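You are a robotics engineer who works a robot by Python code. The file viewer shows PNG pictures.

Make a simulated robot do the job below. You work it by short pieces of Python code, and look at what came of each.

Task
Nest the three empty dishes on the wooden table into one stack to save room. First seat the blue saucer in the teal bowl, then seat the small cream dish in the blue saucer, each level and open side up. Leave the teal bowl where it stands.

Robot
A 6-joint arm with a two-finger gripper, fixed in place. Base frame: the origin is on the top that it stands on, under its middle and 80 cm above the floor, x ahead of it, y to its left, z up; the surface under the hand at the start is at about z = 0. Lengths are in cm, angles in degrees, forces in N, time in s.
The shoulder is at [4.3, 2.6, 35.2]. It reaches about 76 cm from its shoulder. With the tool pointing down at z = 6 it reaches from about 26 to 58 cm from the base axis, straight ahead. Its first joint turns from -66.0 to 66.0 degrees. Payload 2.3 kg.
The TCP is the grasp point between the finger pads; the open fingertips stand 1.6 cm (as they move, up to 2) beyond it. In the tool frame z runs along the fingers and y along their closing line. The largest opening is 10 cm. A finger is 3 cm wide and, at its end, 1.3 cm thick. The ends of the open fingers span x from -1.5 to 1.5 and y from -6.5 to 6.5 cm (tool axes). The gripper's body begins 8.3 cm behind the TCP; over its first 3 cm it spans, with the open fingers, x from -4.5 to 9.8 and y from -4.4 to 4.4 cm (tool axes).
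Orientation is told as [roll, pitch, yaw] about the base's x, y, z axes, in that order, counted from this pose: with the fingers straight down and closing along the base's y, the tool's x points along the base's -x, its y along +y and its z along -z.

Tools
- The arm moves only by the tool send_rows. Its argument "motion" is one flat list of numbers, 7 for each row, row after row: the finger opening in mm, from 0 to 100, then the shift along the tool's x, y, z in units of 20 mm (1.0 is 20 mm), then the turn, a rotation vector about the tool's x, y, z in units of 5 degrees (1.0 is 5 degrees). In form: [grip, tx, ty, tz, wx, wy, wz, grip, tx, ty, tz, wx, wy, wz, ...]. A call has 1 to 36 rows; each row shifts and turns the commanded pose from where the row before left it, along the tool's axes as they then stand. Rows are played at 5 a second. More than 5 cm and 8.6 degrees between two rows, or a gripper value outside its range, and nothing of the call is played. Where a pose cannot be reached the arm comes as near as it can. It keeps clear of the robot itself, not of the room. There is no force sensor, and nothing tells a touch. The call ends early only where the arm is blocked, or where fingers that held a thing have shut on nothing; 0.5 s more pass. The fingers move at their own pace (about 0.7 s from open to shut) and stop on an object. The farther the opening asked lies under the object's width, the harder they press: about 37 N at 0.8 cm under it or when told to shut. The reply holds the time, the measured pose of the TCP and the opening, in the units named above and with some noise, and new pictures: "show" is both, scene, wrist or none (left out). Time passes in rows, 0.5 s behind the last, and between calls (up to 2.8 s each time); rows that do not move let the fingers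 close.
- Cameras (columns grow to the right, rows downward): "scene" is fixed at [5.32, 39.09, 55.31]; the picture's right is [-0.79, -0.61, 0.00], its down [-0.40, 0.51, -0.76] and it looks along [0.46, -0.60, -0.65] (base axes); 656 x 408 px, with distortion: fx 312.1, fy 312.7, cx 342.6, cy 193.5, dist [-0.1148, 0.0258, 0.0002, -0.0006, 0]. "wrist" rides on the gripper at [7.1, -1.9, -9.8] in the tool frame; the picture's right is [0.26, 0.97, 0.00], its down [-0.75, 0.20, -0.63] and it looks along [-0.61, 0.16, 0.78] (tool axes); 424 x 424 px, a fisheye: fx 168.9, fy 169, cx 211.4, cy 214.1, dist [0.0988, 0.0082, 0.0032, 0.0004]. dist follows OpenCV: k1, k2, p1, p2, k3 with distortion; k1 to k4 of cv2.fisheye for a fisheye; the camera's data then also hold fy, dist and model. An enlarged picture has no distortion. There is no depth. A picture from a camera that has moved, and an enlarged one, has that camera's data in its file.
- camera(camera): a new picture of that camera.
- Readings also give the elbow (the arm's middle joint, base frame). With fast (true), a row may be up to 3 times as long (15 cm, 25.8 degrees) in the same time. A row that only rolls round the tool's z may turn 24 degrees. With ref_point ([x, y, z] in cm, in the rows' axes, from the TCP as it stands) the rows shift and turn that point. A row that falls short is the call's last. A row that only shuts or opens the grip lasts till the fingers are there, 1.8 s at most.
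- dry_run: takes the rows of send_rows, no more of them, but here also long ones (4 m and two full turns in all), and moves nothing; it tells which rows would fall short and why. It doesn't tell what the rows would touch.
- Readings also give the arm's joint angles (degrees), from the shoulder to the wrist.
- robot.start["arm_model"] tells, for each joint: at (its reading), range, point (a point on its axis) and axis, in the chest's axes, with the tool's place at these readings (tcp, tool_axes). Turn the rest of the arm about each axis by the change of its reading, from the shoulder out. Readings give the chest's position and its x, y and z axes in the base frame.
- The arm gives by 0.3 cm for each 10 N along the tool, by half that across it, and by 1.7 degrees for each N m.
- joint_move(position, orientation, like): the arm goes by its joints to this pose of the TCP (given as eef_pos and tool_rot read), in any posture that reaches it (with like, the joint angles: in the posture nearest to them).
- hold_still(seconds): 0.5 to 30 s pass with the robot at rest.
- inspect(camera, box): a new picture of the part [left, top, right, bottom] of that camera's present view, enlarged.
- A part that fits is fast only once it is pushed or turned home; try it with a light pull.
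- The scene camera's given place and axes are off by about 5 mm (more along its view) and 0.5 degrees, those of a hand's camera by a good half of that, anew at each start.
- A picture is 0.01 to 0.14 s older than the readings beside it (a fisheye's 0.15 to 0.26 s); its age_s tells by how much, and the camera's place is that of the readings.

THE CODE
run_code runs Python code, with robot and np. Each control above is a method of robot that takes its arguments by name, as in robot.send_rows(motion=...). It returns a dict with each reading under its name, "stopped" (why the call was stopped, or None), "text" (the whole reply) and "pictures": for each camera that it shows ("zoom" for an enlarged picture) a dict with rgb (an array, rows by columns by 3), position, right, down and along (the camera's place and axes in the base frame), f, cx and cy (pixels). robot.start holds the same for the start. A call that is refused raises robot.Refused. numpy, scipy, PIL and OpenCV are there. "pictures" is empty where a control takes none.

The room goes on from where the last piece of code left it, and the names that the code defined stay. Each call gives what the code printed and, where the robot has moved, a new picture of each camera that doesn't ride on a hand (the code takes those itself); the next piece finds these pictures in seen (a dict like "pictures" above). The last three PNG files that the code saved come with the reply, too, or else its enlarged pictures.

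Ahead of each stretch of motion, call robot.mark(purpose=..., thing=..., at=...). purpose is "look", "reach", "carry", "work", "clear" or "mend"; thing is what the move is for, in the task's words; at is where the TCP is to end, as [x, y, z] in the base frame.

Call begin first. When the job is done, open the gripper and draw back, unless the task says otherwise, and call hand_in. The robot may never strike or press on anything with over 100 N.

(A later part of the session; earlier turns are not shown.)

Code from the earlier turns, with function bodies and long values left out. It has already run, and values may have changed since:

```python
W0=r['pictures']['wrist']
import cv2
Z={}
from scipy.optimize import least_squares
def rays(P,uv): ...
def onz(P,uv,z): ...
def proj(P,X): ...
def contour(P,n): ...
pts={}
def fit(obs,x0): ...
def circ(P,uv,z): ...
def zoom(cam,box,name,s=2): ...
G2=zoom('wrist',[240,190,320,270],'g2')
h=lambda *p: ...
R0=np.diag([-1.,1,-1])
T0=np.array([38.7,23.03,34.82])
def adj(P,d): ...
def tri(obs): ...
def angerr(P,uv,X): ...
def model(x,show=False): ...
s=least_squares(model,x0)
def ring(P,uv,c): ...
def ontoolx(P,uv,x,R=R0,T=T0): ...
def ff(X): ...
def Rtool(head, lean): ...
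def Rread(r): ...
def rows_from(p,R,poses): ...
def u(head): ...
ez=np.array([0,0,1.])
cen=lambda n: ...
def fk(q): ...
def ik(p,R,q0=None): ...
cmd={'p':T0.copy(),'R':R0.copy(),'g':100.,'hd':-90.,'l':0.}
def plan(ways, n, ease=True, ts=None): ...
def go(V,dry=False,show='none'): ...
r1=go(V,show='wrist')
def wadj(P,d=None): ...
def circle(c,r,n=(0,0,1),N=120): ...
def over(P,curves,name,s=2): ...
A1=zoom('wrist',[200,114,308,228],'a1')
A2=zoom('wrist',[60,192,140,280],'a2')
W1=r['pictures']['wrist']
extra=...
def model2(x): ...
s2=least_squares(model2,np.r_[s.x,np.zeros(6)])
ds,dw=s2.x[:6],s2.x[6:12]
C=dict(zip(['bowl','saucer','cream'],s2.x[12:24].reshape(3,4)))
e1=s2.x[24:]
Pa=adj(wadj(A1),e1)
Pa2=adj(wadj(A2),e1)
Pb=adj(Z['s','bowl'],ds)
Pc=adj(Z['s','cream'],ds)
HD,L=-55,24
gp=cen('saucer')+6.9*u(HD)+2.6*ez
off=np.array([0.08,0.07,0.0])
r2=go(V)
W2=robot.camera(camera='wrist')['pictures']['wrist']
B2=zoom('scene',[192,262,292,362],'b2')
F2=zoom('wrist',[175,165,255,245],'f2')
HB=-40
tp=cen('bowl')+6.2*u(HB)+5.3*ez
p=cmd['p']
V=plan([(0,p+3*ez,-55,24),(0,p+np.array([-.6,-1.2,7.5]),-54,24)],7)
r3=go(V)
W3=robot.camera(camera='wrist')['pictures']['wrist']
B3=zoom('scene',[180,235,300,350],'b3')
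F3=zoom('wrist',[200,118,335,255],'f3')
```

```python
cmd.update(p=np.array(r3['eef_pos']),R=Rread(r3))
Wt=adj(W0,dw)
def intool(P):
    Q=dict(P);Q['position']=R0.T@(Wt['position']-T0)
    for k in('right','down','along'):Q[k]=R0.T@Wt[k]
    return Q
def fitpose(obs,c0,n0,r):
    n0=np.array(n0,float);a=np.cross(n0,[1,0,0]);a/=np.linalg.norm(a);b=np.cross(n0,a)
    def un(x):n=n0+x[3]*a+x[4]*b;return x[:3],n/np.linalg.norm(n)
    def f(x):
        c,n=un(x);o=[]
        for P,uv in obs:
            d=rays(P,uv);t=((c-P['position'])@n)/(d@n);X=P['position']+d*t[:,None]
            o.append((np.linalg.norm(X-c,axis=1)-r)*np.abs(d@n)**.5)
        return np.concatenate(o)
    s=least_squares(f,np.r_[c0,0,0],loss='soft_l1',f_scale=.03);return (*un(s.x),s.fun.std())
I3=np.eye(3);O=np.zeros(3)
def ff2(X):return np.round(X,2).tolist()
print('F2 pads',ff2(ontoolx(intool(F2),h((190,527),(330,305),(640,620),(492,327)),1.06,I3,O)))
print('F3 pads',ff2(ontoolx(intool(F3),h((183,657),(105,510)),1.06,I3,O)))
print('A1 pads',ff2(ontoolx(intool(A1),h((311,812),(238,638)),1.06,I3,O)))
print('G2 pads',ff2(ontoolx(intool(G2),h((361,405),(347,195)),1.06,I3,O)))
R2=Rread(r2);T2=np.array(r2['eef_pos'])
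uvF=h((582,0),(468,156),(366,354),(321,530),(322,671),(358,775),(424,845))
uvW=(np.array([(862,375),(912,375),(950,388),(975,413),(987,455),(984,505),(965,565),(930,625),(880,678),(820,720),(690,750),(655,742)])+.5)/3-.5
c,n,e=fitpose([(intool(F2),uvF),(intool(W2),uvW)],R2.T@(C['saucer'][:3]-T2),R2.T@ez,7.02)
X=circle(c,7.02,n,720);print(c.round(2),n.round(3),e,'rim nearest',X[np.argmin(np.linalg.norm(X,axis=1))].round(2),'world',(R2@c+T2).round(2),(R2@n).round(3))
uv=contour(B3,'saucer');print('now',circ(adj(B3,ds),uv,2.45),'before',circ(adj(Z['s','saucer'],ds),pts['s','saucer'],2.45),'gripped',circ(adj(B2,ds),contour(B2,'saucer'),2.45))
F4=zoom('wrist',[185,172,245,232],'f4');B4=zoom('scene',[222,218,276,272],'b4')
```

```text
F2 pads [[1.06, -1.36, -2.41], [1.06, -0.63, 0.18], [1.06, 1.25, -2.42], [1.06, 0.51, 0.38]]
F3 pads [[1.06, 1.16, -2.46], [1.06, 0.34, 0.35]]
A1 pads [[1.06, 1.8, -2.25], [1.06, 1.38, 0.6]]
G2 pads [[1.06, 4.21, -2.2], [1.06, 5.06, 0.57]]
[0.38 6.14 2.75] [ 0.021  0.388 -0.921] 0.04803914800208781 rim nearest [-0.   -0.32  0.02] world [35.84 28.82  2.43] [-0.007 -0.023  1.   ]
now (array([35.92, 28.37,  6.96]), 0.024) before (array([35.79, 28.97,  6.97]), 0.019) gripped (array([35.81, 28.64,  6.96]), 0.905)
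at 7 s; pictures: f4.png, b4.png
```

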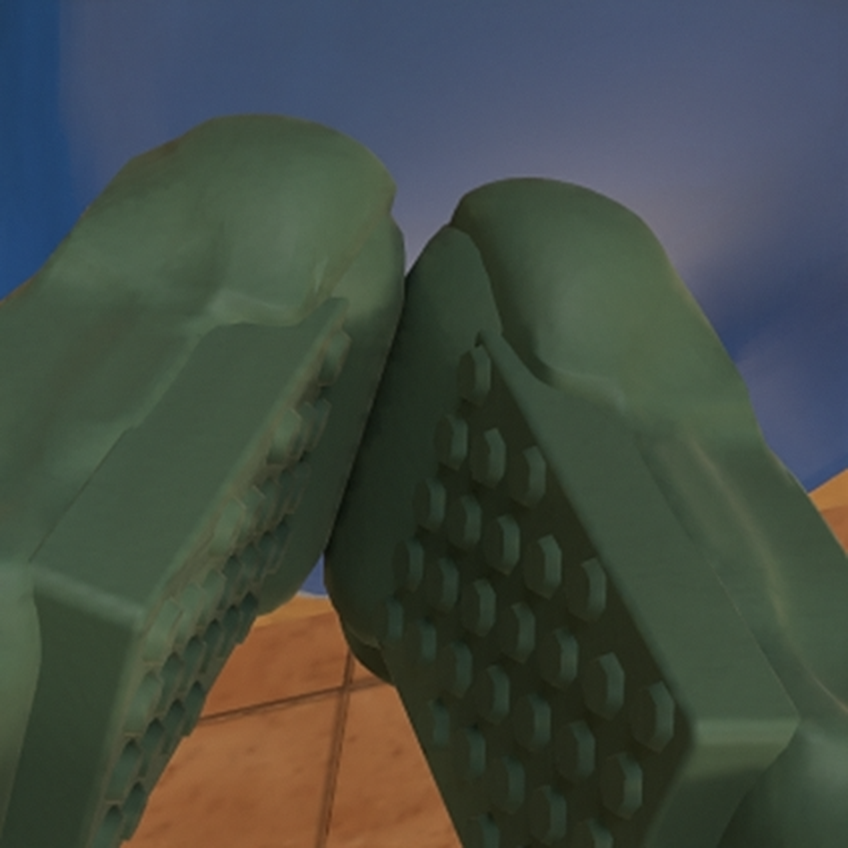

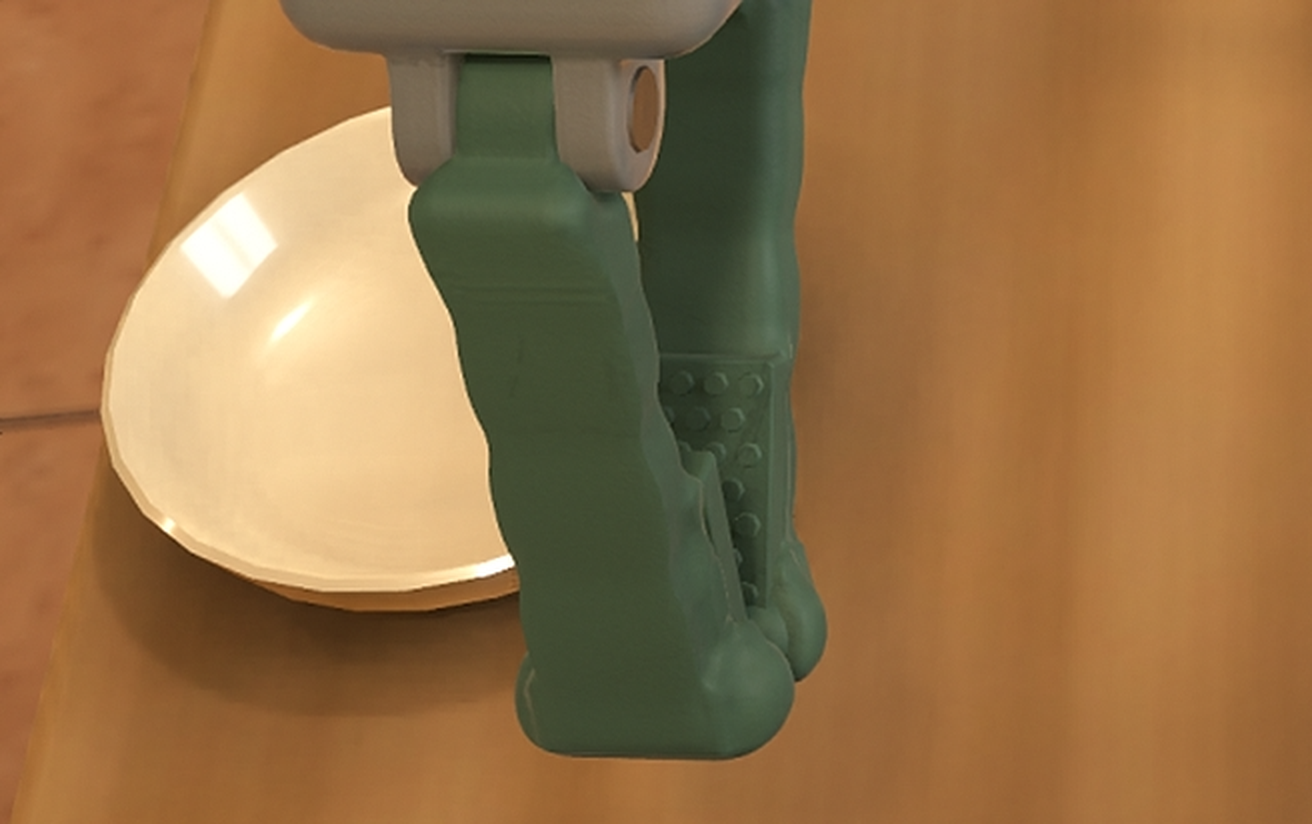

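```python
C['saucer'][:2]=[35.93,28.37]
tt=np.radians(np.arange(-180,-40,15))
FO=np.vstack([[(2,.92),(8.75,.93),(9.3,.55),(9.47,.1),(9.4,-.2)],np.stack([8.65-.45*np.cos(tt),-.22+.45*np.sin(tt)],1)[2:],[(8.15,-.47),(5.4,-.47)]])
def fing(gap,lean,side):
    # outline in (radial, up) from the TCP; side +1 outer, -1 inner
    th=np.radians(-17.3+3.4*gap);y=side*(3.18+FO[:,0]*np.sin(th)+FO[:,1]*np.cos(th));z=-7.47+FO[:,0]*np.cos(th)-FO[:,1]*np.sin(th)
    a=np.radians(lean);return np.stack([y*np.cos(a)-z*np.sin(a),-y*np.sin(a)-z*np.cos(a)],1)
def grasp_rz(gap,lean,rim,knee,zlow,clear):
    F=fing(gap,lean,1);z=zlow-F[:,1].min()
    d=np.array(rim)-knee;n=np.array([d[1],-d[0]])/np.linalg.norm(d)
    r=(clear+n@rim-(F@n).min()-n[1]*z)/n[0];return r,z
print(fing(0,0,1)[:,0].min(),fing(10,0,1)[2:12,0].min(),fing(10,0,1)[:,0].max(),fing(10,0,1)[:,1].min())
HD,L=-50,38
r_,z_=grasp_rz(1.55,L,(7.0,2.45),(6.27,.87),-0.08,.12);print(r_,z_)
gp=cen('saucer')+r_*u(HD)+z_*ez
robot.mark(purpose='mend',thing='blue saucer',at=gp.round(1).tolist())
V=plan([(14,gp+1.55*u(HD)+2.6*ez,HD,L),(14,gp,HD,L)],9);V[:,0]=14
r4=go(V)
def drawf(r,gap,x=1.1):
    R=Rread(r);T=np.array(r['eef_pos']);o=[]
    for sd in(1,-1):
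        F=fing(gap,0,sd);o.append(T+np.stack([np.full(len(F),x),-F[:,0],-F[:,1]],1)@R.T)
    return o
F5=zoom('wrist',[175,165,255,245],'f5');over(wadj(F5),[circle(C['saucer'][:3],7.02)]+drawf(r4,r4['finger_gap']),'f5')
W5=robot.camera(camera='wrist')['pictures']['wrist'];over(wadj(W5),[circle(C[n][:3],C[n][3]) for n in C],'w5',2)
B5=zoom('scene',[192,262,292,362],'b5');over(adj(B5,ds),[circle(C['saucer'][:3],7.02)],'b5')
```

```text
-0.051977514464965346 5.005145610780317 6.5851794688911225 -1.591003555515903
6.5884790338417 2.387066379031378
max step 1.3 4.0 every row is in reach
cmd [40.16 23.32  2.39] [38.  0. 40.]
clock: 9.4
eef_pos: [40.6, 23.33, 2.48]
tool_rot: [37.9, -0.2, 40.1]
finger_gap: 1.37
joint angles: [-15.2, 80.0, 0.0, 65.4, 40.4, 59.7, -53.6]
elbow: [33.39, 9.02, 38.2]
joints allow a turn about the tool's z of: [220.0, -110.0]
chest position: [-0.08, 0.0, 35.26]
chest axes: [[1.0, 0.0, 0.0001], [0.0, 1.0, 0.0], [-0.0001, 0.0, 1.0]] None
at 9 s; pictures: scene, f5.png, w5.png, b5.png
```

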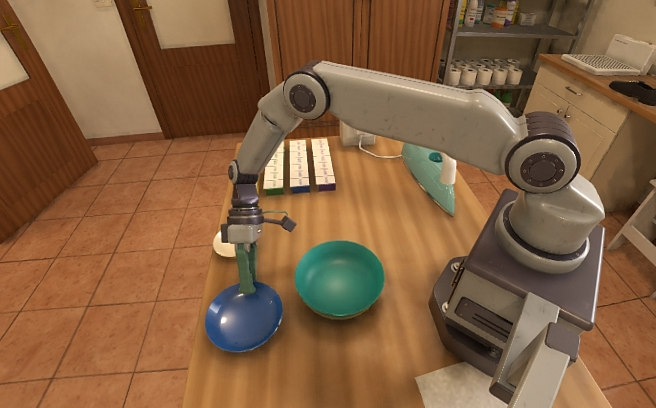

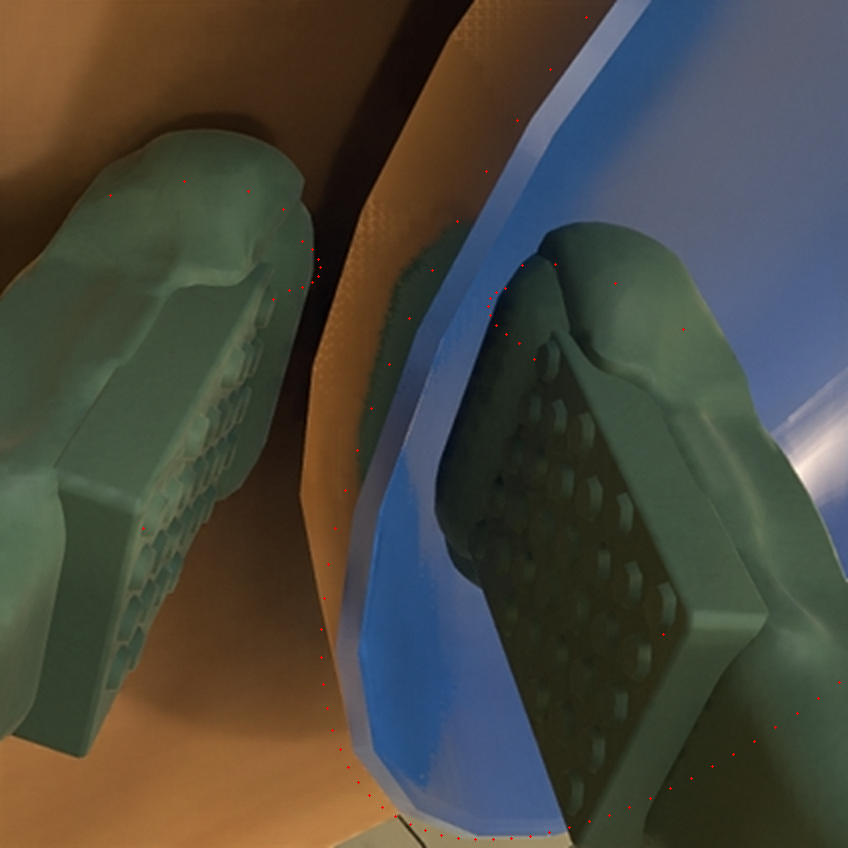

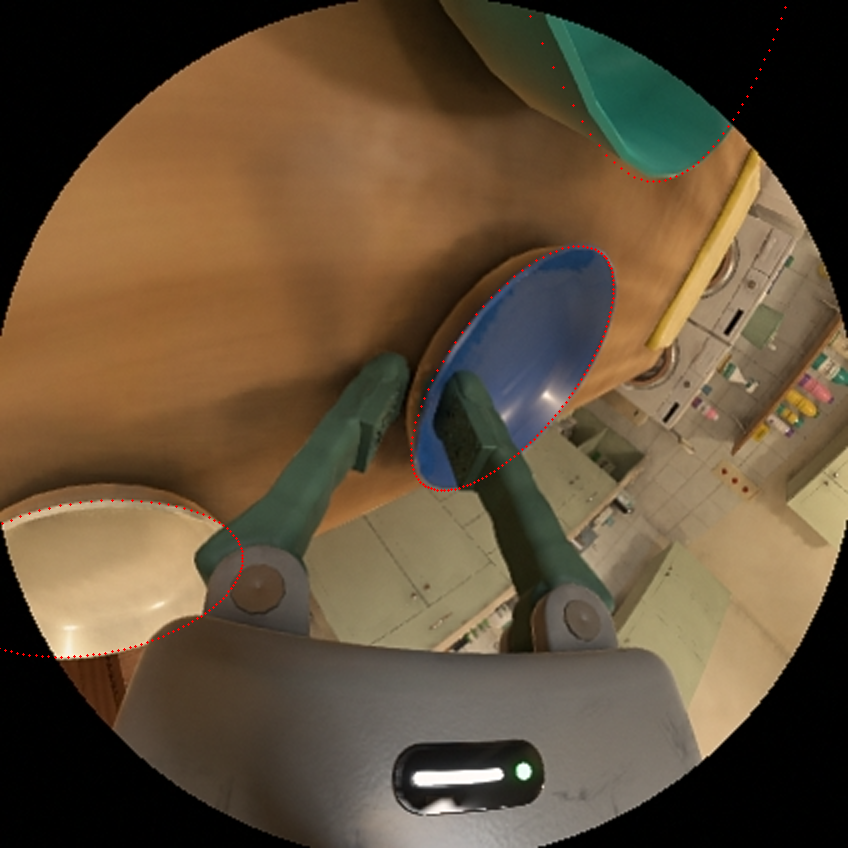

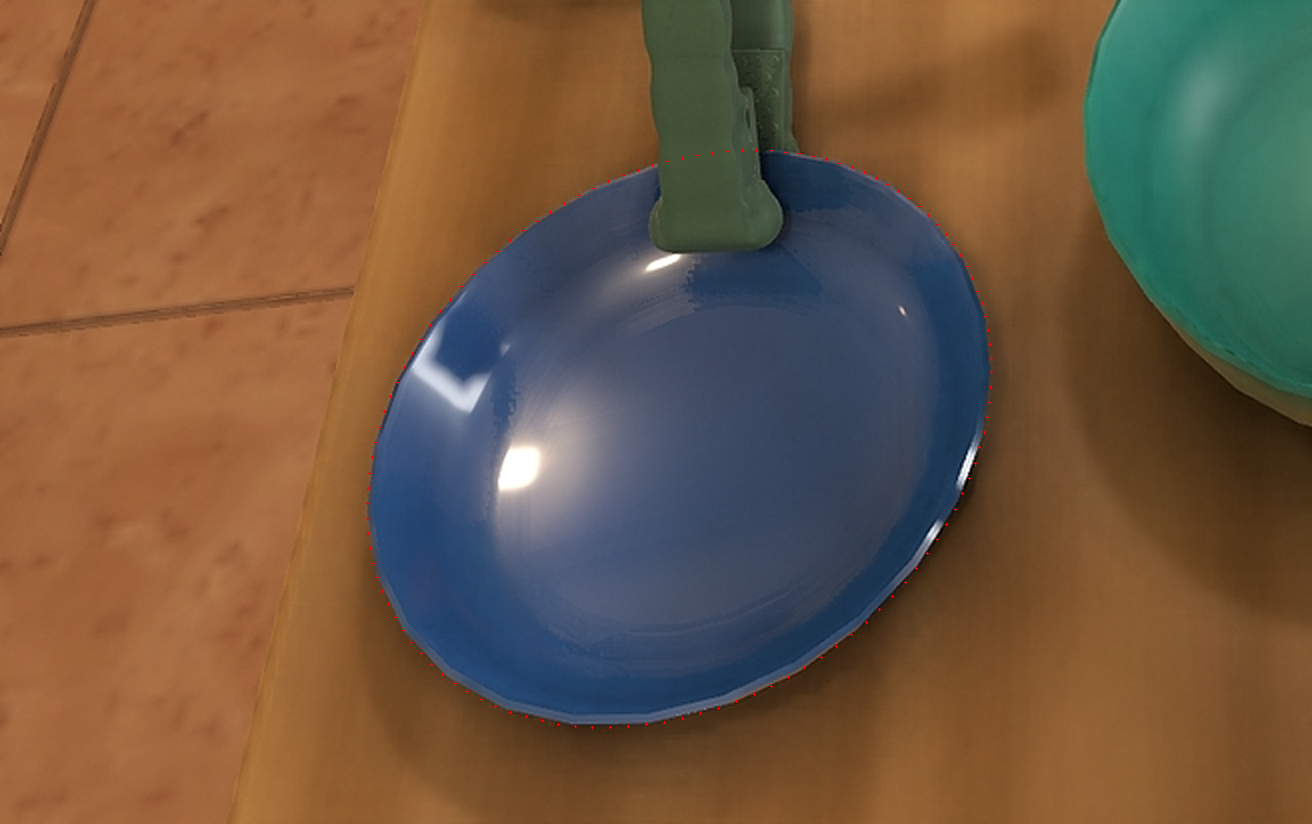

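```python
R4=Rread(r4);T4=np.array(r4['eef_pos'])
uvF=h((617,0),(526,127),(418,329),(355,510),(337,657),(353,750),(398,812),(480,836),(560,832))
uvW=h((545,256),(575,247),(598,247),(612,264),(616,295),(611,330),(597,368),(570,412),(540,447),(512,468))
c,n,e=fitpose([(intool(F5),uvF),(intool(W5),uvW)],R4.T@(C['saucer'][:3]-T4),R4.T@ez,7.02)
print((R4@c+T4).round(2),(R4@n).round(3),e)
print('level fit',fit([(wadj(F5),uvF),(wadj(W5),uvW),(adj(B3,ds),contour(B3,'saucer'))],C['saucer']))
def rel(c,n,gap):
    for sd in(1,-1):
        F=fing(gap,0,sd);X=np.stack([0*F[:,0],-F[:,0]-.05,-F[:,1]],1)-c;z=X@n;r=np.linalg.norm(X-z[:,None]*n,axis=1)
        print(sd,np.stack([r,z],1)[[1,2,3,4,6,8,10,-2]].round(2).tolist())
rel(c,n,1.37)
print(F5['position'],T4+R4@np.array([7.01,-1.92,-9.62]))
```

```text
[36.01 28.66  2.64] [-0.    -0.053  0.999] 0.08667985036122974
level fit (array([35.84254977, 28.36214513,  2.91476891,  7.09770782]), np.float64(0.36506363626422267))
1 [[8.1, -2.2], [7.44, -2.29], [7.01, -2.07], [6.86, -1.8], [6.96, -1.26], [7.03, -1.03], [7.21, -0.88], [7.61, -0.76]]
-1 [[4.57, 0.32], [4.7, -0.33], [5.05, -0.66], [5.35, -0.72], [5.83, -0.45], [6.02, -0.31], [6.11, -0.1], [6.09, 0.33]]
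[39.79 13.    8.96] [40.00308769 13.12117282  8.86705278]
at 9 s; pictures: none, as the robot has not moved
```

```python
F6=zoom('wrist',[205,120,312,250],'f6')
for P,r in((W0,robot.start),(W1,r1),(W2,r2),(W3,r3),(W5,r4),(F6,r4)):
    R=Rread(r);print((R.T@(P['position']-np.array(r['eef_pos']))).round(2),(R.T@P['along']).round(3))
def toolpose(P):
    R=np.stack([P['right'],P['down'],P['along']],1)@np.stack([W0['right'],W0['down'],W0['along']],1).T@R0
    return P['position']-R@R0.T@(W0['position']-T0),R
def bluepts(P,c,n,r,tol=.35,name='saucer'):
    uv=contour(P,name);d=rays(P,uv);t=((c-P['position'])@n)/(d@n);X=P['position']+d*t[:,None]
    H,W=P['rgb'].shape[:2]
    k=(np.abs(np.linalg.norm(X-c,axis=1)-r)<tol)&(uv.min(1)>1)&(uv[:,0]<W-2)&(uv[:,1]<H-2);return uv[k]
print(toolpose(F6)[0])
```

```text
[ 7.01 -1.89 -9.64] [-0.609  0.165  0.776]
[ 7.05 -2.02 -9.79] [-0.608  0.162  0.777]
[ 7.26 -1.92 -9.77] [-0.608  0.163  0.777]
[ 7.09 -1.96 -9.66] [-0.608  0.165  0.777]
[ 7.25 -1.83 -9.67] [-0.609  0.161  0.776]
[ 7.25 -1.83 -9.67] [-0.609  0.161  0.776]
[40.40731539 23.18830117  2.5450692 ]
at 9 s; pictures: f6.png
```

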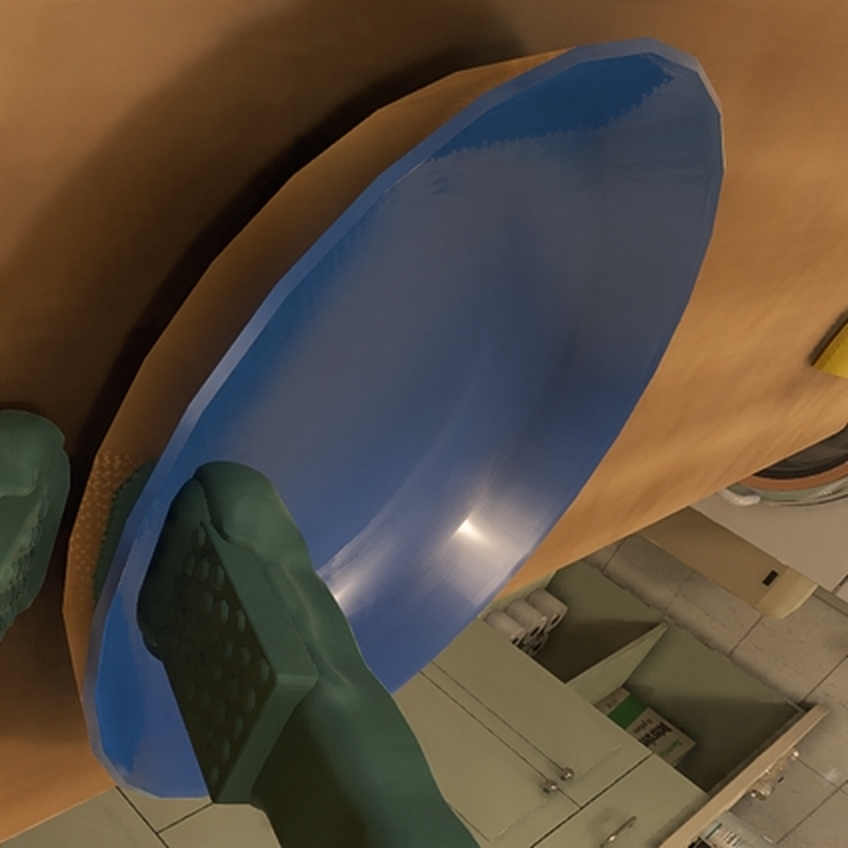

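```python
uv6=h((205,798),(160,798),(118,786),(93,747),(84,691),(94,613),(127,520),(187,406),(270,290),(374,181),(483,94),(577,47),(648,38),(695,56),(719,102),(725,162),(716,228),(696,300),(668,368),(635,430),(597,487),(553,543),(508,594),(465,636),(420,677))
c,n,e=fitpose([(intool(F6),uv6)],R4.T@(C['saucer'][:3]-T4),R4.T@ez,7.02)
print((R4@c+T4).round(2),(R4@n).round(3),e);rel(c,n,1.37)
P=intool(F6);d=rays(P,h((62,612),(70,543),(97,459),(146,361),(214,260),(295,173),(380,108),(458,71)))
def f(x):
    t=((c+x[0]*n-P['position'])@n)/(d@n);return np.linalg.norm(P['position']+d*t[:,None]-c-x[0]*n,axis=1)-x[1]
print('knee',least_squares(f,[-1.5,6.3]).x)
```

```text
[35.98 28.59  2.55] [ 0.01  -0.028  1.   ] 0.0463406615515899
1 [[8.04, -2.22], [7.38, -2.29], [6.95, -2.07], [6.81, -1.79], [6.91, -1.25], [6.99, -1.03], [7.16, -0.88], [7.57, -0.77]]
-1 [[4.54, 0.35], [4.67, -0.3], [5.01, -0.64], [5.31, -0.69], [5.8, -0.44], [5.99, -0.3], [6.08, -0.08], [6.06, 0.34]]
knee [-1.37805576  6.48444906]
at 9 s; pictures: none, as the robot has not moved
```

```python
uvb=bluepts(intool(F6),c,n,7.02,.45)
k=~((uvb[:,0]>60)&(uvb[:,0]<205)&(uvb[:,1]>225));uvb=uvb[k]
c,n,e=fitpose([(intool(F6),uvb)],c,n,7.0);print((R4@c+T4).round(2),(R4@n).round(3),e);rel(c,n,1.37)
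over(intool(F6),[circle(c,7.0,n,200)],'f6')
def f(x):
    t=((c+x[0]*n-P['position'])@n)/(d@n);return np.linalg.norm(P['position']+d*t[:,None]-c-x[0]*n,axis=1)-x[1]
print('knee',least_squares(f,[-1.5,6.3]).x)
for z in(2.4,2.5,2.6,2.7):print(z,circ(wadj(F6),uvb,z))
```

```text
[35.98 28.61  2.45] [ 0.    -0.017  1.   ] 0.01469404708138089
1 [[8.02, -2.23], [7.36, -2.3], [6.94, -2.07], [6.8, -1.79], [6.91, -1.25], [6.99, -1.03], [7.16, -0.88], [7.58, -0.78]]
-1 [[4.56, 0.39], [4.68, -0.27], [5.02, -0.61], [5.32, -0.67], [5.8, -0.42], [5.99, -0.28], [6.09, -0.07], [6.08, 0.35]]
knee [-1.38658709  6.44949844]
2.4 (array([35.75, 28.59,  7.09]), 0.041)
2.5 (array([35.81, 28.36,  6.98]), 0.04)
2.6 (array([35.87, 28.12,  6.88]), 0.039)
2.7 (array([35.93, 27.89,  6.77]), 0.039)
at 9 s; pictures: f6.png
```

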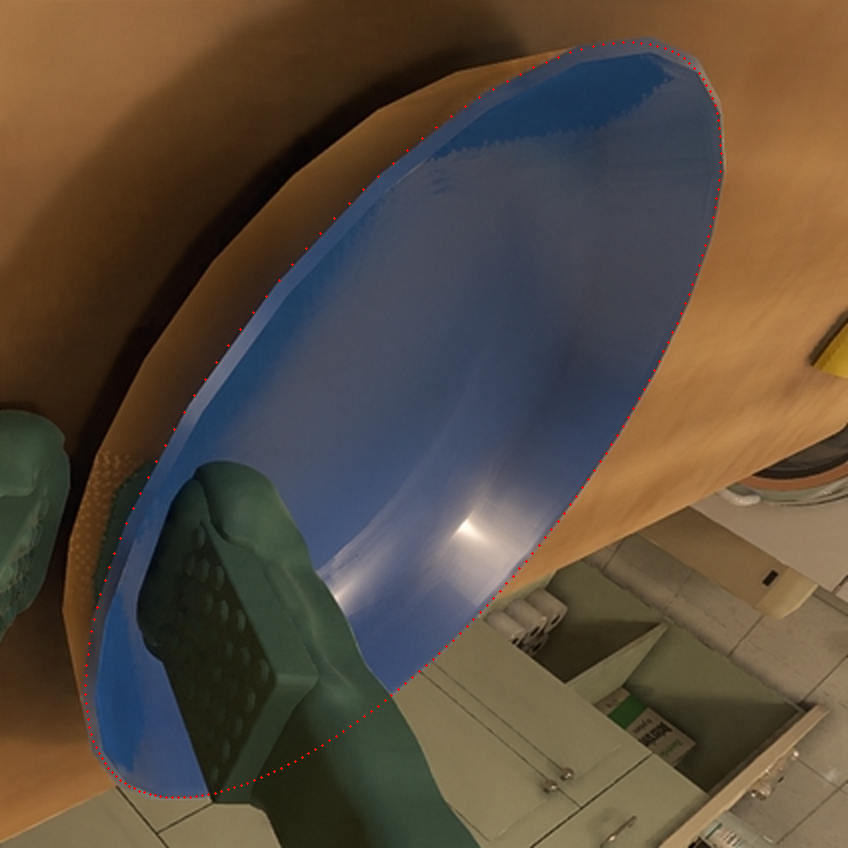

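```python
p=cmd['p'].copy()
q=p-.35*u(HD)-.36*ez
robot.mark(purpose='mend',thing='blue saucer',at=q.round(1).tolist())
V=np.array([[8,*(p+(q-p)*.3),HD,L],[8,*(p+(q-p)*.85),HD,L],[8,*q,HD,L],[0,*q,HD,L]])
r5=go(V)
def inhand(c,n,gap,name='f6',box=[200,112,330,258]):
    F=zoom('wrist',box,name);P=intool(F)
    for tol in(1.2,.5,.2):
        uv=bluepts(P,c,n,7.0,tol)
        # drop the outline of the inner finger
        d=rays(P,uv);X=P['position']+d*((0-P['position'][0])/d[:,0])[:,None]
        hull=cv2.convexHull(contour(P,'saucer').astype(np.float32));k=np.array([cv2.pointPolygonTest(hull,(float(a),float(b)),True)<1.2 for a,b in uv])
        c,n,e=fitpose([(P,uv[k])],c,n,7.0)
    over(P,[circle(c,7.0,n,200)],name)
    T,R=toolpose(F);print('tool',c.round(2),'level lean',np.degrees(np.arctan2(n[1],-n[2])).round(1),'side',np.degrees(np.arcsin(n[0])).round(1),'world',(R@c+T).round(2),(R@n).round(3),round(e,3));rel(c,n,gap)
    return c,n
c5,n5=inhand(c,n,r5['finger_gap'])
F5=zoom('wrist',[175,165,255,245],'f5')
B5=zoom('scene',[192,262,292,362],'b5');over(adj(B5,ds),[circle(C['saucer'][:3],7.02)],'b5')
```

```text
max step 0.28 0.0 every row is in reach
cmd [39.94 23.59  2.03] [38.  0. 40.]
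clock: 10.4
eef_pos: [40.23, 23.66, 2.05]
tool_rot: [37.7, -0.1, 40.0]
finger_gap: 0.57
joint angles: [-15.8, 80.2, 0.0, 66.1, 40.8, 58.7, -53.8]
elbow: [33.47, 9.68, 37.77]
joints allow a turn about the tool's z of: [220.0, -110.0]
chest position: [-0.08, 0.0, 35.26]
chest axes: [[1.0, 0.0, 0.0], [0.0, 1.0, 0.0], [0.0, 0.0, 1.0]] None
tool [0.22 5.69 3.96] level lean 36.5 side 0.3 world [35.45 28.74  2.52] [ 0.006 -0.018  1.   ] 0.023
1 [[7.66, -2.26], [6.99, -2.3], [6.58, -2.05], [6.45, -1.77], [6.58, -1.24], [6.67, -1.02], [6.85, -0.88], [7.27, -0.79]]
-1 [[4.83, -0.16], [4.99, -0.81], [5.35, -1.14], [5.65, -1.18], [6.12, -0.9], [6.3, -0.75], [6.39, -0.53], [6.36, -0.11]]
at 10 s; pictures: scene, f6.png, f5.png, b5.png
```

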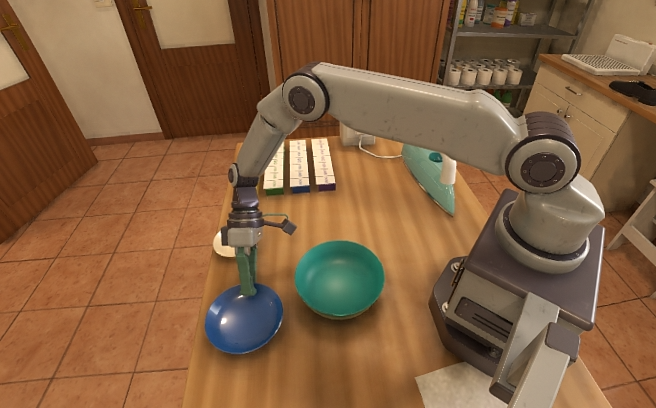

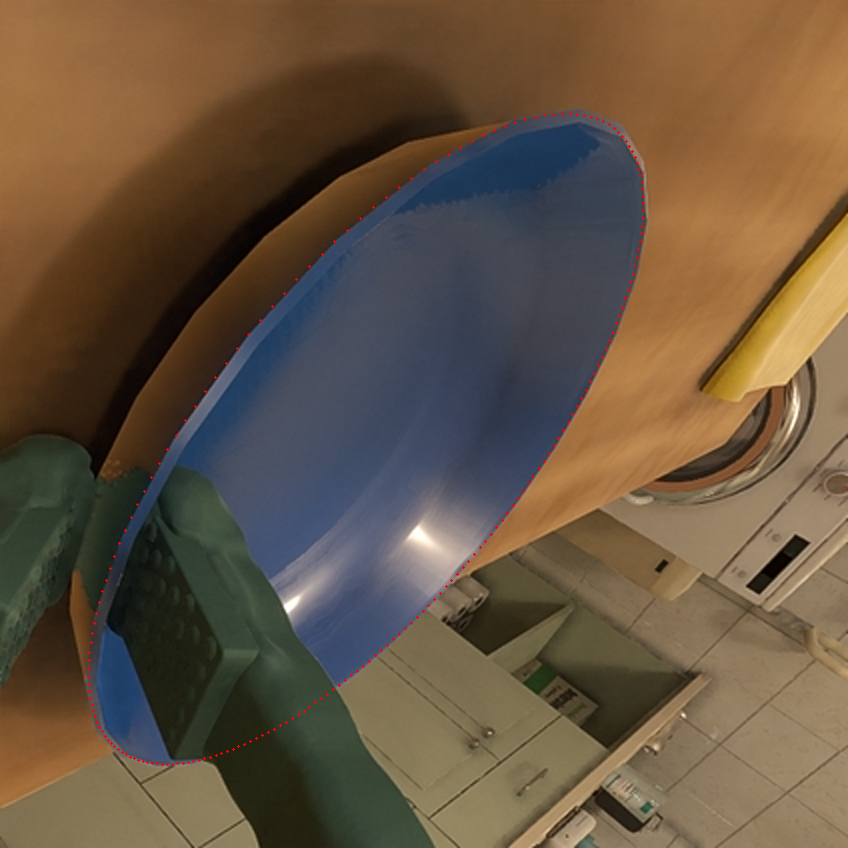

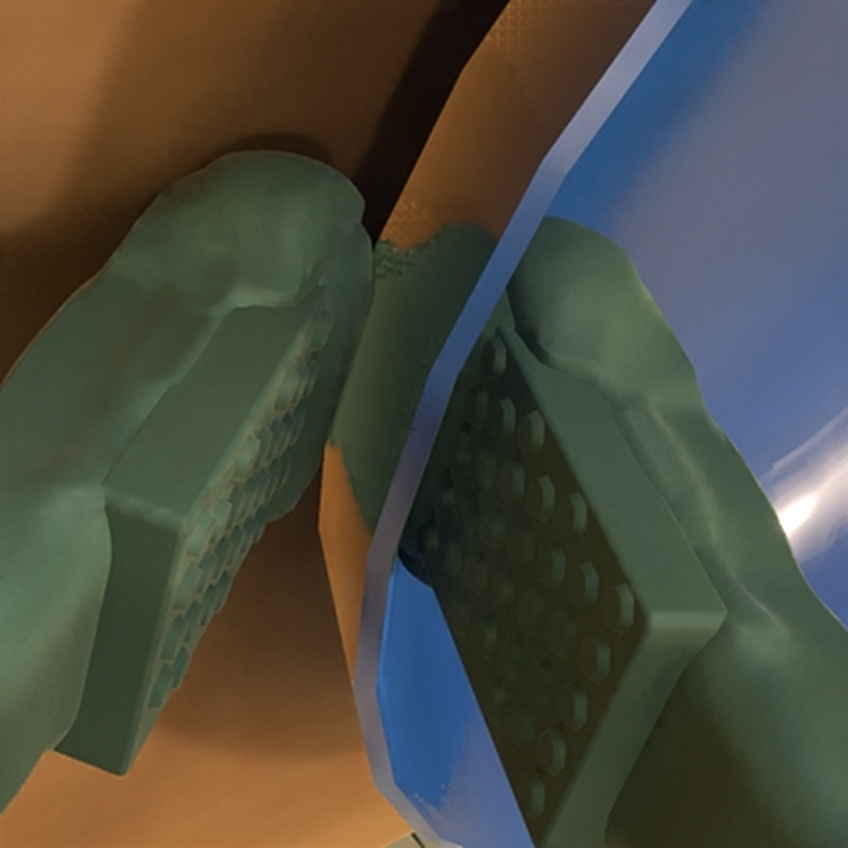

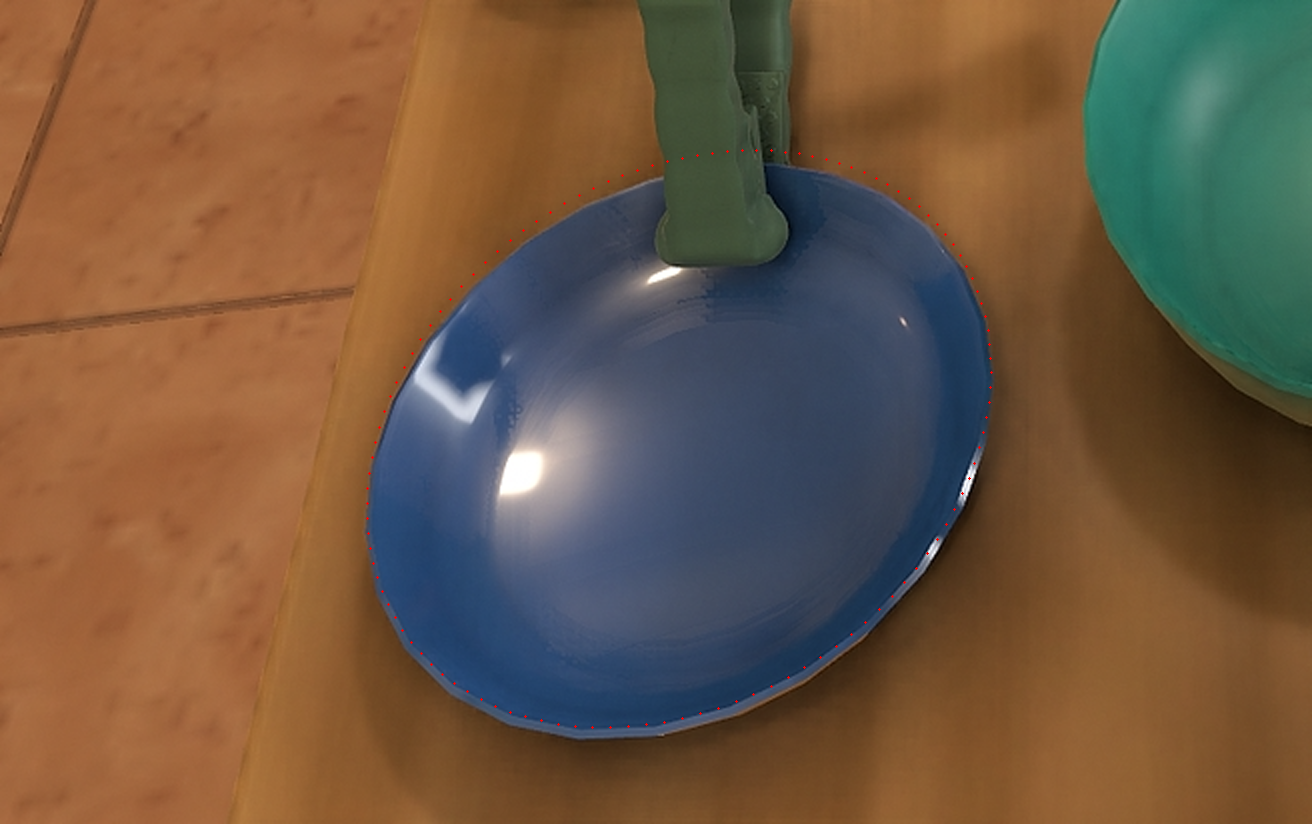

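```python
robot.mark(purpose='carry',thing='blue saucer',at=tp.round(1).tolist())
p=cmd['p'].copy()
r6=go(plan([(0,p+1.5*ez,HD,41)],4))
c6,n6=inhand(c5,n5,r6['finger_gap'])
F5=zoom('wrist',[175,165,255,245],'f5')
B5=zoom('scene',[192,262,292,362],'b5');over(adj(B5,ds),[circle(C['saucer'][:3],7.02)],'b5')
```

```text
max step 0.52 1.03 every row is in reach
cmd [39.94 23.59  3.53] [41.  0. 40.]
clock: 11.5
eef_pos: [40.05, 23.58, 3.5]
tool_rot: [41.1, 0.2, 39.9]
finger_gap: 0.57
joint angles: [-14.7, 79.7, 0.0, 65.3, 41.9, 63.0, -54.2]
elbow: [33.41, 8.65, 37.78]
joints allow a turn about the tool's z of: [220.0, -110.0]
chest position: [-0.08, 0.0, 35.26]
chest axes: [[1.0, 0.0, 0.0], [0.0, 1.0, 0.0], [0.0, 0.0, 1.0]] None
tool [0.21 5.74 3.87] level lean 35.4 side 0.4 world [35.47 28.7   4.35] [ 0.061 -0.075  0.995] 0.028
1 [[7.69, -2.21], [7.03, -2.26], [6.61, -2.02], [6.47, -1.74], [6.6, -1.21], [6.68, -0.99], [6.86, -0.84], [7.27, -0.74]]
-1 [[4.83, -0.17], [5.0, -0.82], [5.36, -1.13], [5.67, -1.17], [6.13, -0.88], [6.31, -0.73], [6.39, -0.51], [6.35, -0.09]]
at 12 s; pictures: scene, f6.png, f5.png, b5.png
```

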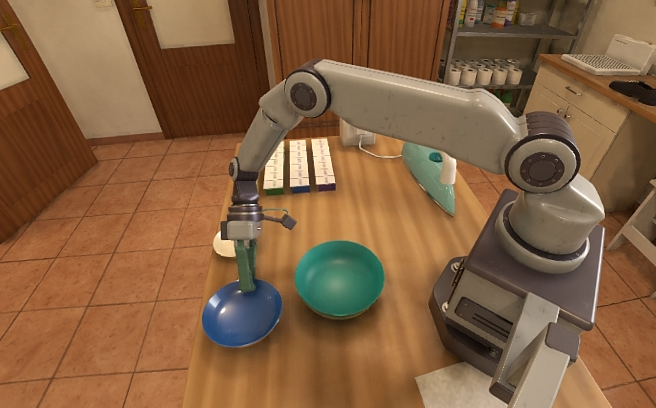

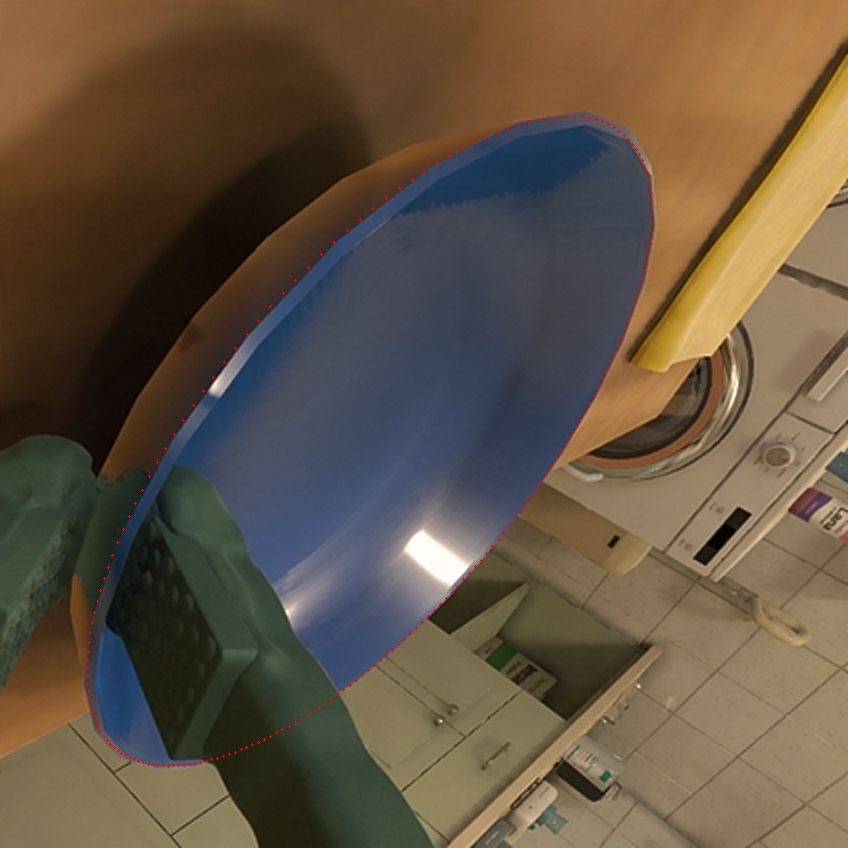

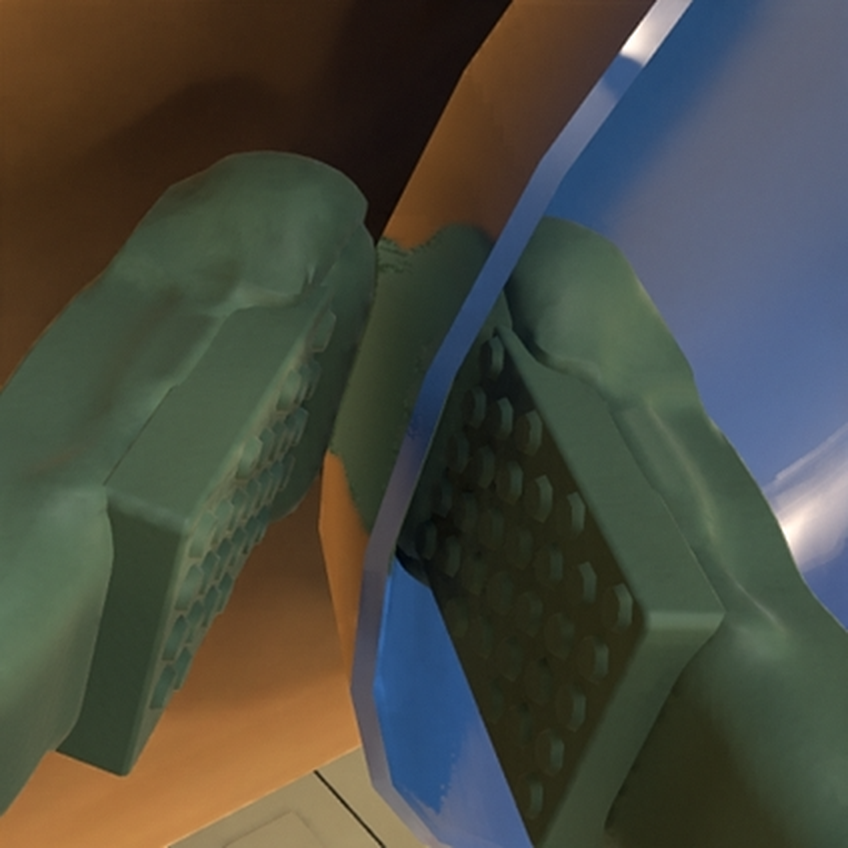

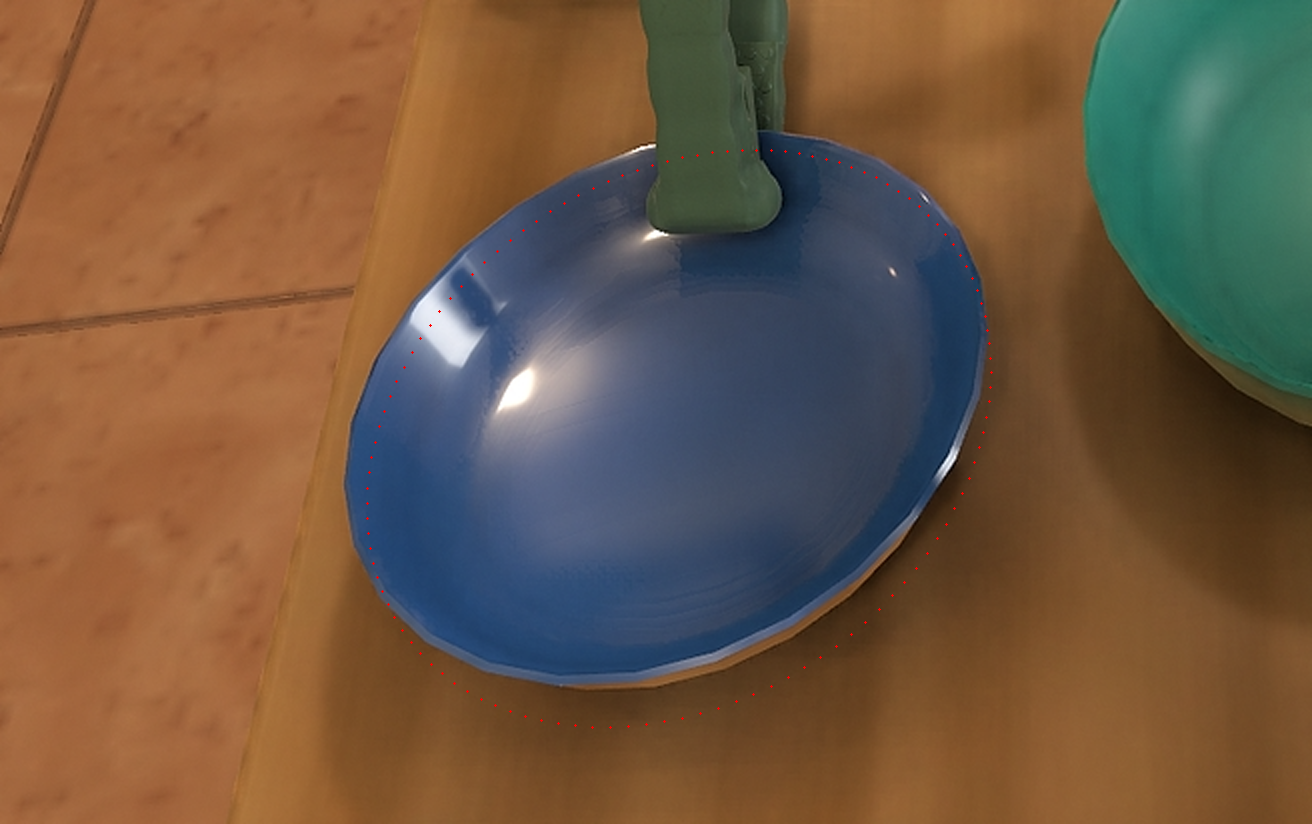

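```python
def dens(P,k=20):return np.vstack([np.linspace(P[i],P[i+1],k) for i in range(len(P)-1)])
SAU=np.array([(7,0),(6.3,-1.52),(4.9,-2.53)]);CRE=np.array([(5,0),(4.48,-1.1),(3.5,-1.82)])
def dish2d(c,n,lean,prof):
    a=np.radians(lean);to=lambda v:np.array([-v[1]*np.cos(a)-v[2]*np.sin(a),v[1]*np.sin(a)-v[2]*np.cos(a)])
    cc,nn=to(c),to(n);ee=np.array([nn[1],-nn[0]]);Q=np.vstack([prof,prof[::-1]*[-1,1]])
    return cc+Q[:,:1]*ee+Q[:,1:]*nn
bowl_r=lambda z:np.interp(z,[.3,2.0,4.95],[5.8,7.35,8.25])
for lean in(24,22,20,19,18,16,14):
    D=dish2d(c6,n6,lean,SAU);z=.3-D[:,1].min();Dd=dens(D)+[0,z]
    r=(-bowl_r(Dd[:,1])-Dd[:,0]).max();o=[]
    for g in(.57,1.2):
        F=dens(fing(g,lean,1),60)+[r,z];F=F[F[:,1]<4.97];o.append(round((bowl_r(F[:,1])-.1-F[:,0]).min(),2) if len(F) else None)
    print(lean,'tcp',round(r,2),round(z,2),'finger clearance',o,(D+[r,z]).round(2)[[0,2,3,5]].tolist())
```

```text
24 tcp 6.24 4.95 finger clearance [np.float64(-0.67), np.float64(-1.0)] [[6.29, 5.14], [4.73, 2.24], [-4.88, 0.3], [-7.44, 2.36]]
22 tcp 6.15 5.34 finger clearance [np.float64(-0.22), np.float64(-0.53)] [[6.18, 5.52], [4.73, 2.57], [-4.8, 0.3], [-7.43, 2.27]]
20 tcp 6.06 5.72 finger clearance [np.float64(0.18), np.float64(-0.19)] [[6.09, 5.9], [4.74, 2.9], [-4.71, 0.3], [-7.41, 2.18]]
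19 tcp 6.01 5.9 finger clearance [np.float64(0.36), np.float64(0.02)] [[6.04, 6.09], [4.74, 3.07], [-4.66, 0.3], [-7.39, 2.13]]
18 tcp 5.96 6.09 finger clearance [np.float64(0.52), np.float64(0.18)] [[5.98, 6.28], [4.74, 3.23], [-4.62, 0.3], [-7.38, 2.09]]
16 tcp 5.84 6.46 finger clearance [np.float64(0.88), np.float64(0.48)] [[5.86, 6.64], [4.72, 3.56], [-4.52, 0.3], [-7.34, 1.99]]
14 tcp 5.77 6.81 finger clearance [np.float64(1.46), np.float64(0.88)] [[5.78, 7.0], [4.75, 3.88], [-4.37, 0.3], [-7.25, 1.89]]
at 12 s; pictures: none, as the robot has not moved
```

```python
HB=-36
tp=cen('bowl')+6.15*u(HB)+5.85*ez
robot.mark(purpose='carry',thing='blue saucer',at=tp.round(1).tolist())
p=cmd['p'].copy();e_=cen('bowl')+6.8*u(HB);d_=e_-p*[1,1,0]
xy=lambda f,z:p*[1,1,0]+f*d_+z*ez
V=plan([(0,xy(.13,7.6),-49,38),(0,xy(.5,9.0),-43,36),(0,xy(.96,8.7),HB,33),(0,cen('bowl')+6.35*u(HB)+7.4*ez,HB,24)],16)
for v in V:
    R=Rtool(v[4],v[5]);cw,nw=R@c6+v[1:4],R@n6
    X=np.vstack([circle(cw+nw*z,r,nw,200) for r,z in list(dens(SAU,5))+[(a,-2.53) for a in np.arange(.3,4.9,.3)]]);
    print(round(np.hypot(np.linalg.norm(X[:,:2]-C['bowl'][:2],axis=1)-8.4,X[:,2]-5).min(),1),end=' ')
r7=go(V)
c7,n7=inhand(c6,n6,r7['finger_gap'])
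W7=robot.camera(camera='wrist')['pictures']['wrist'];over(wadj(W7),[circle(C['bowl'][:3],C['bowl'][3],N=200)],'w7',3)
B7=zoom('scene',[285,222,395,328],'b7');T,R=toolpose(W7);over(adj(B7,ds),[circle(C['bowl'][:3],8.53),circle(R@c7+T,7,R@n7)],'b7')
```

```text
3.2 2.9 2.7 2.5 2.1 1.5 1.5 1.7 1.6 1.5 1.7 2.4 2.4 1.7 1.1 1.0 max step 2.32 3.96 every row is in reach
cmd [31.72  8.55  7.4 ] [24.  0. 54.]
clock: 15.2
eef_pos: [31.8, 8.59, 7.29]
tool_rot: [24.3, -0.1, 54.0]
finger_gap: 0.57
joint angles: [-5.0, 55.7, 0.0, 111.4, 28.3, 35.0, -75.4]
elbow: [30.68, 2.75, 49.69]
joints allow a turn about the tool's z of: [240.0, -90.0]
chest position: [-0.08, 0.0, 35.26]
chest axes: [[1.0, 0.0, 0.0], [0.0, 1.0, 0.0], [0.0, 0.0, 1.0]] None
tool [0.29 5.82 3.54] level lean 31.6 side 1.2 world [26.03 12.29  6.51] [-0.118  0.058  0.991] 0.078
1 [[7.72, -2.02], [7.06, -2.12], [6.63, -1.91], [6.48, -1.64], [6.56, -1.1], [6.63, -0.88], [6.8, -0.72], [7.21, -0.59]]
-1 [[4.73, -0.18], [4.94, -0.81], [5.32, -1.1], [5.63, -1.12], [6.08, -0.8], [6.24, -0.64], [6.31, -0.42], [6.24, 0.0]]
at 15 s; pictures: scene, f6.png, w7.png, b7.png
```

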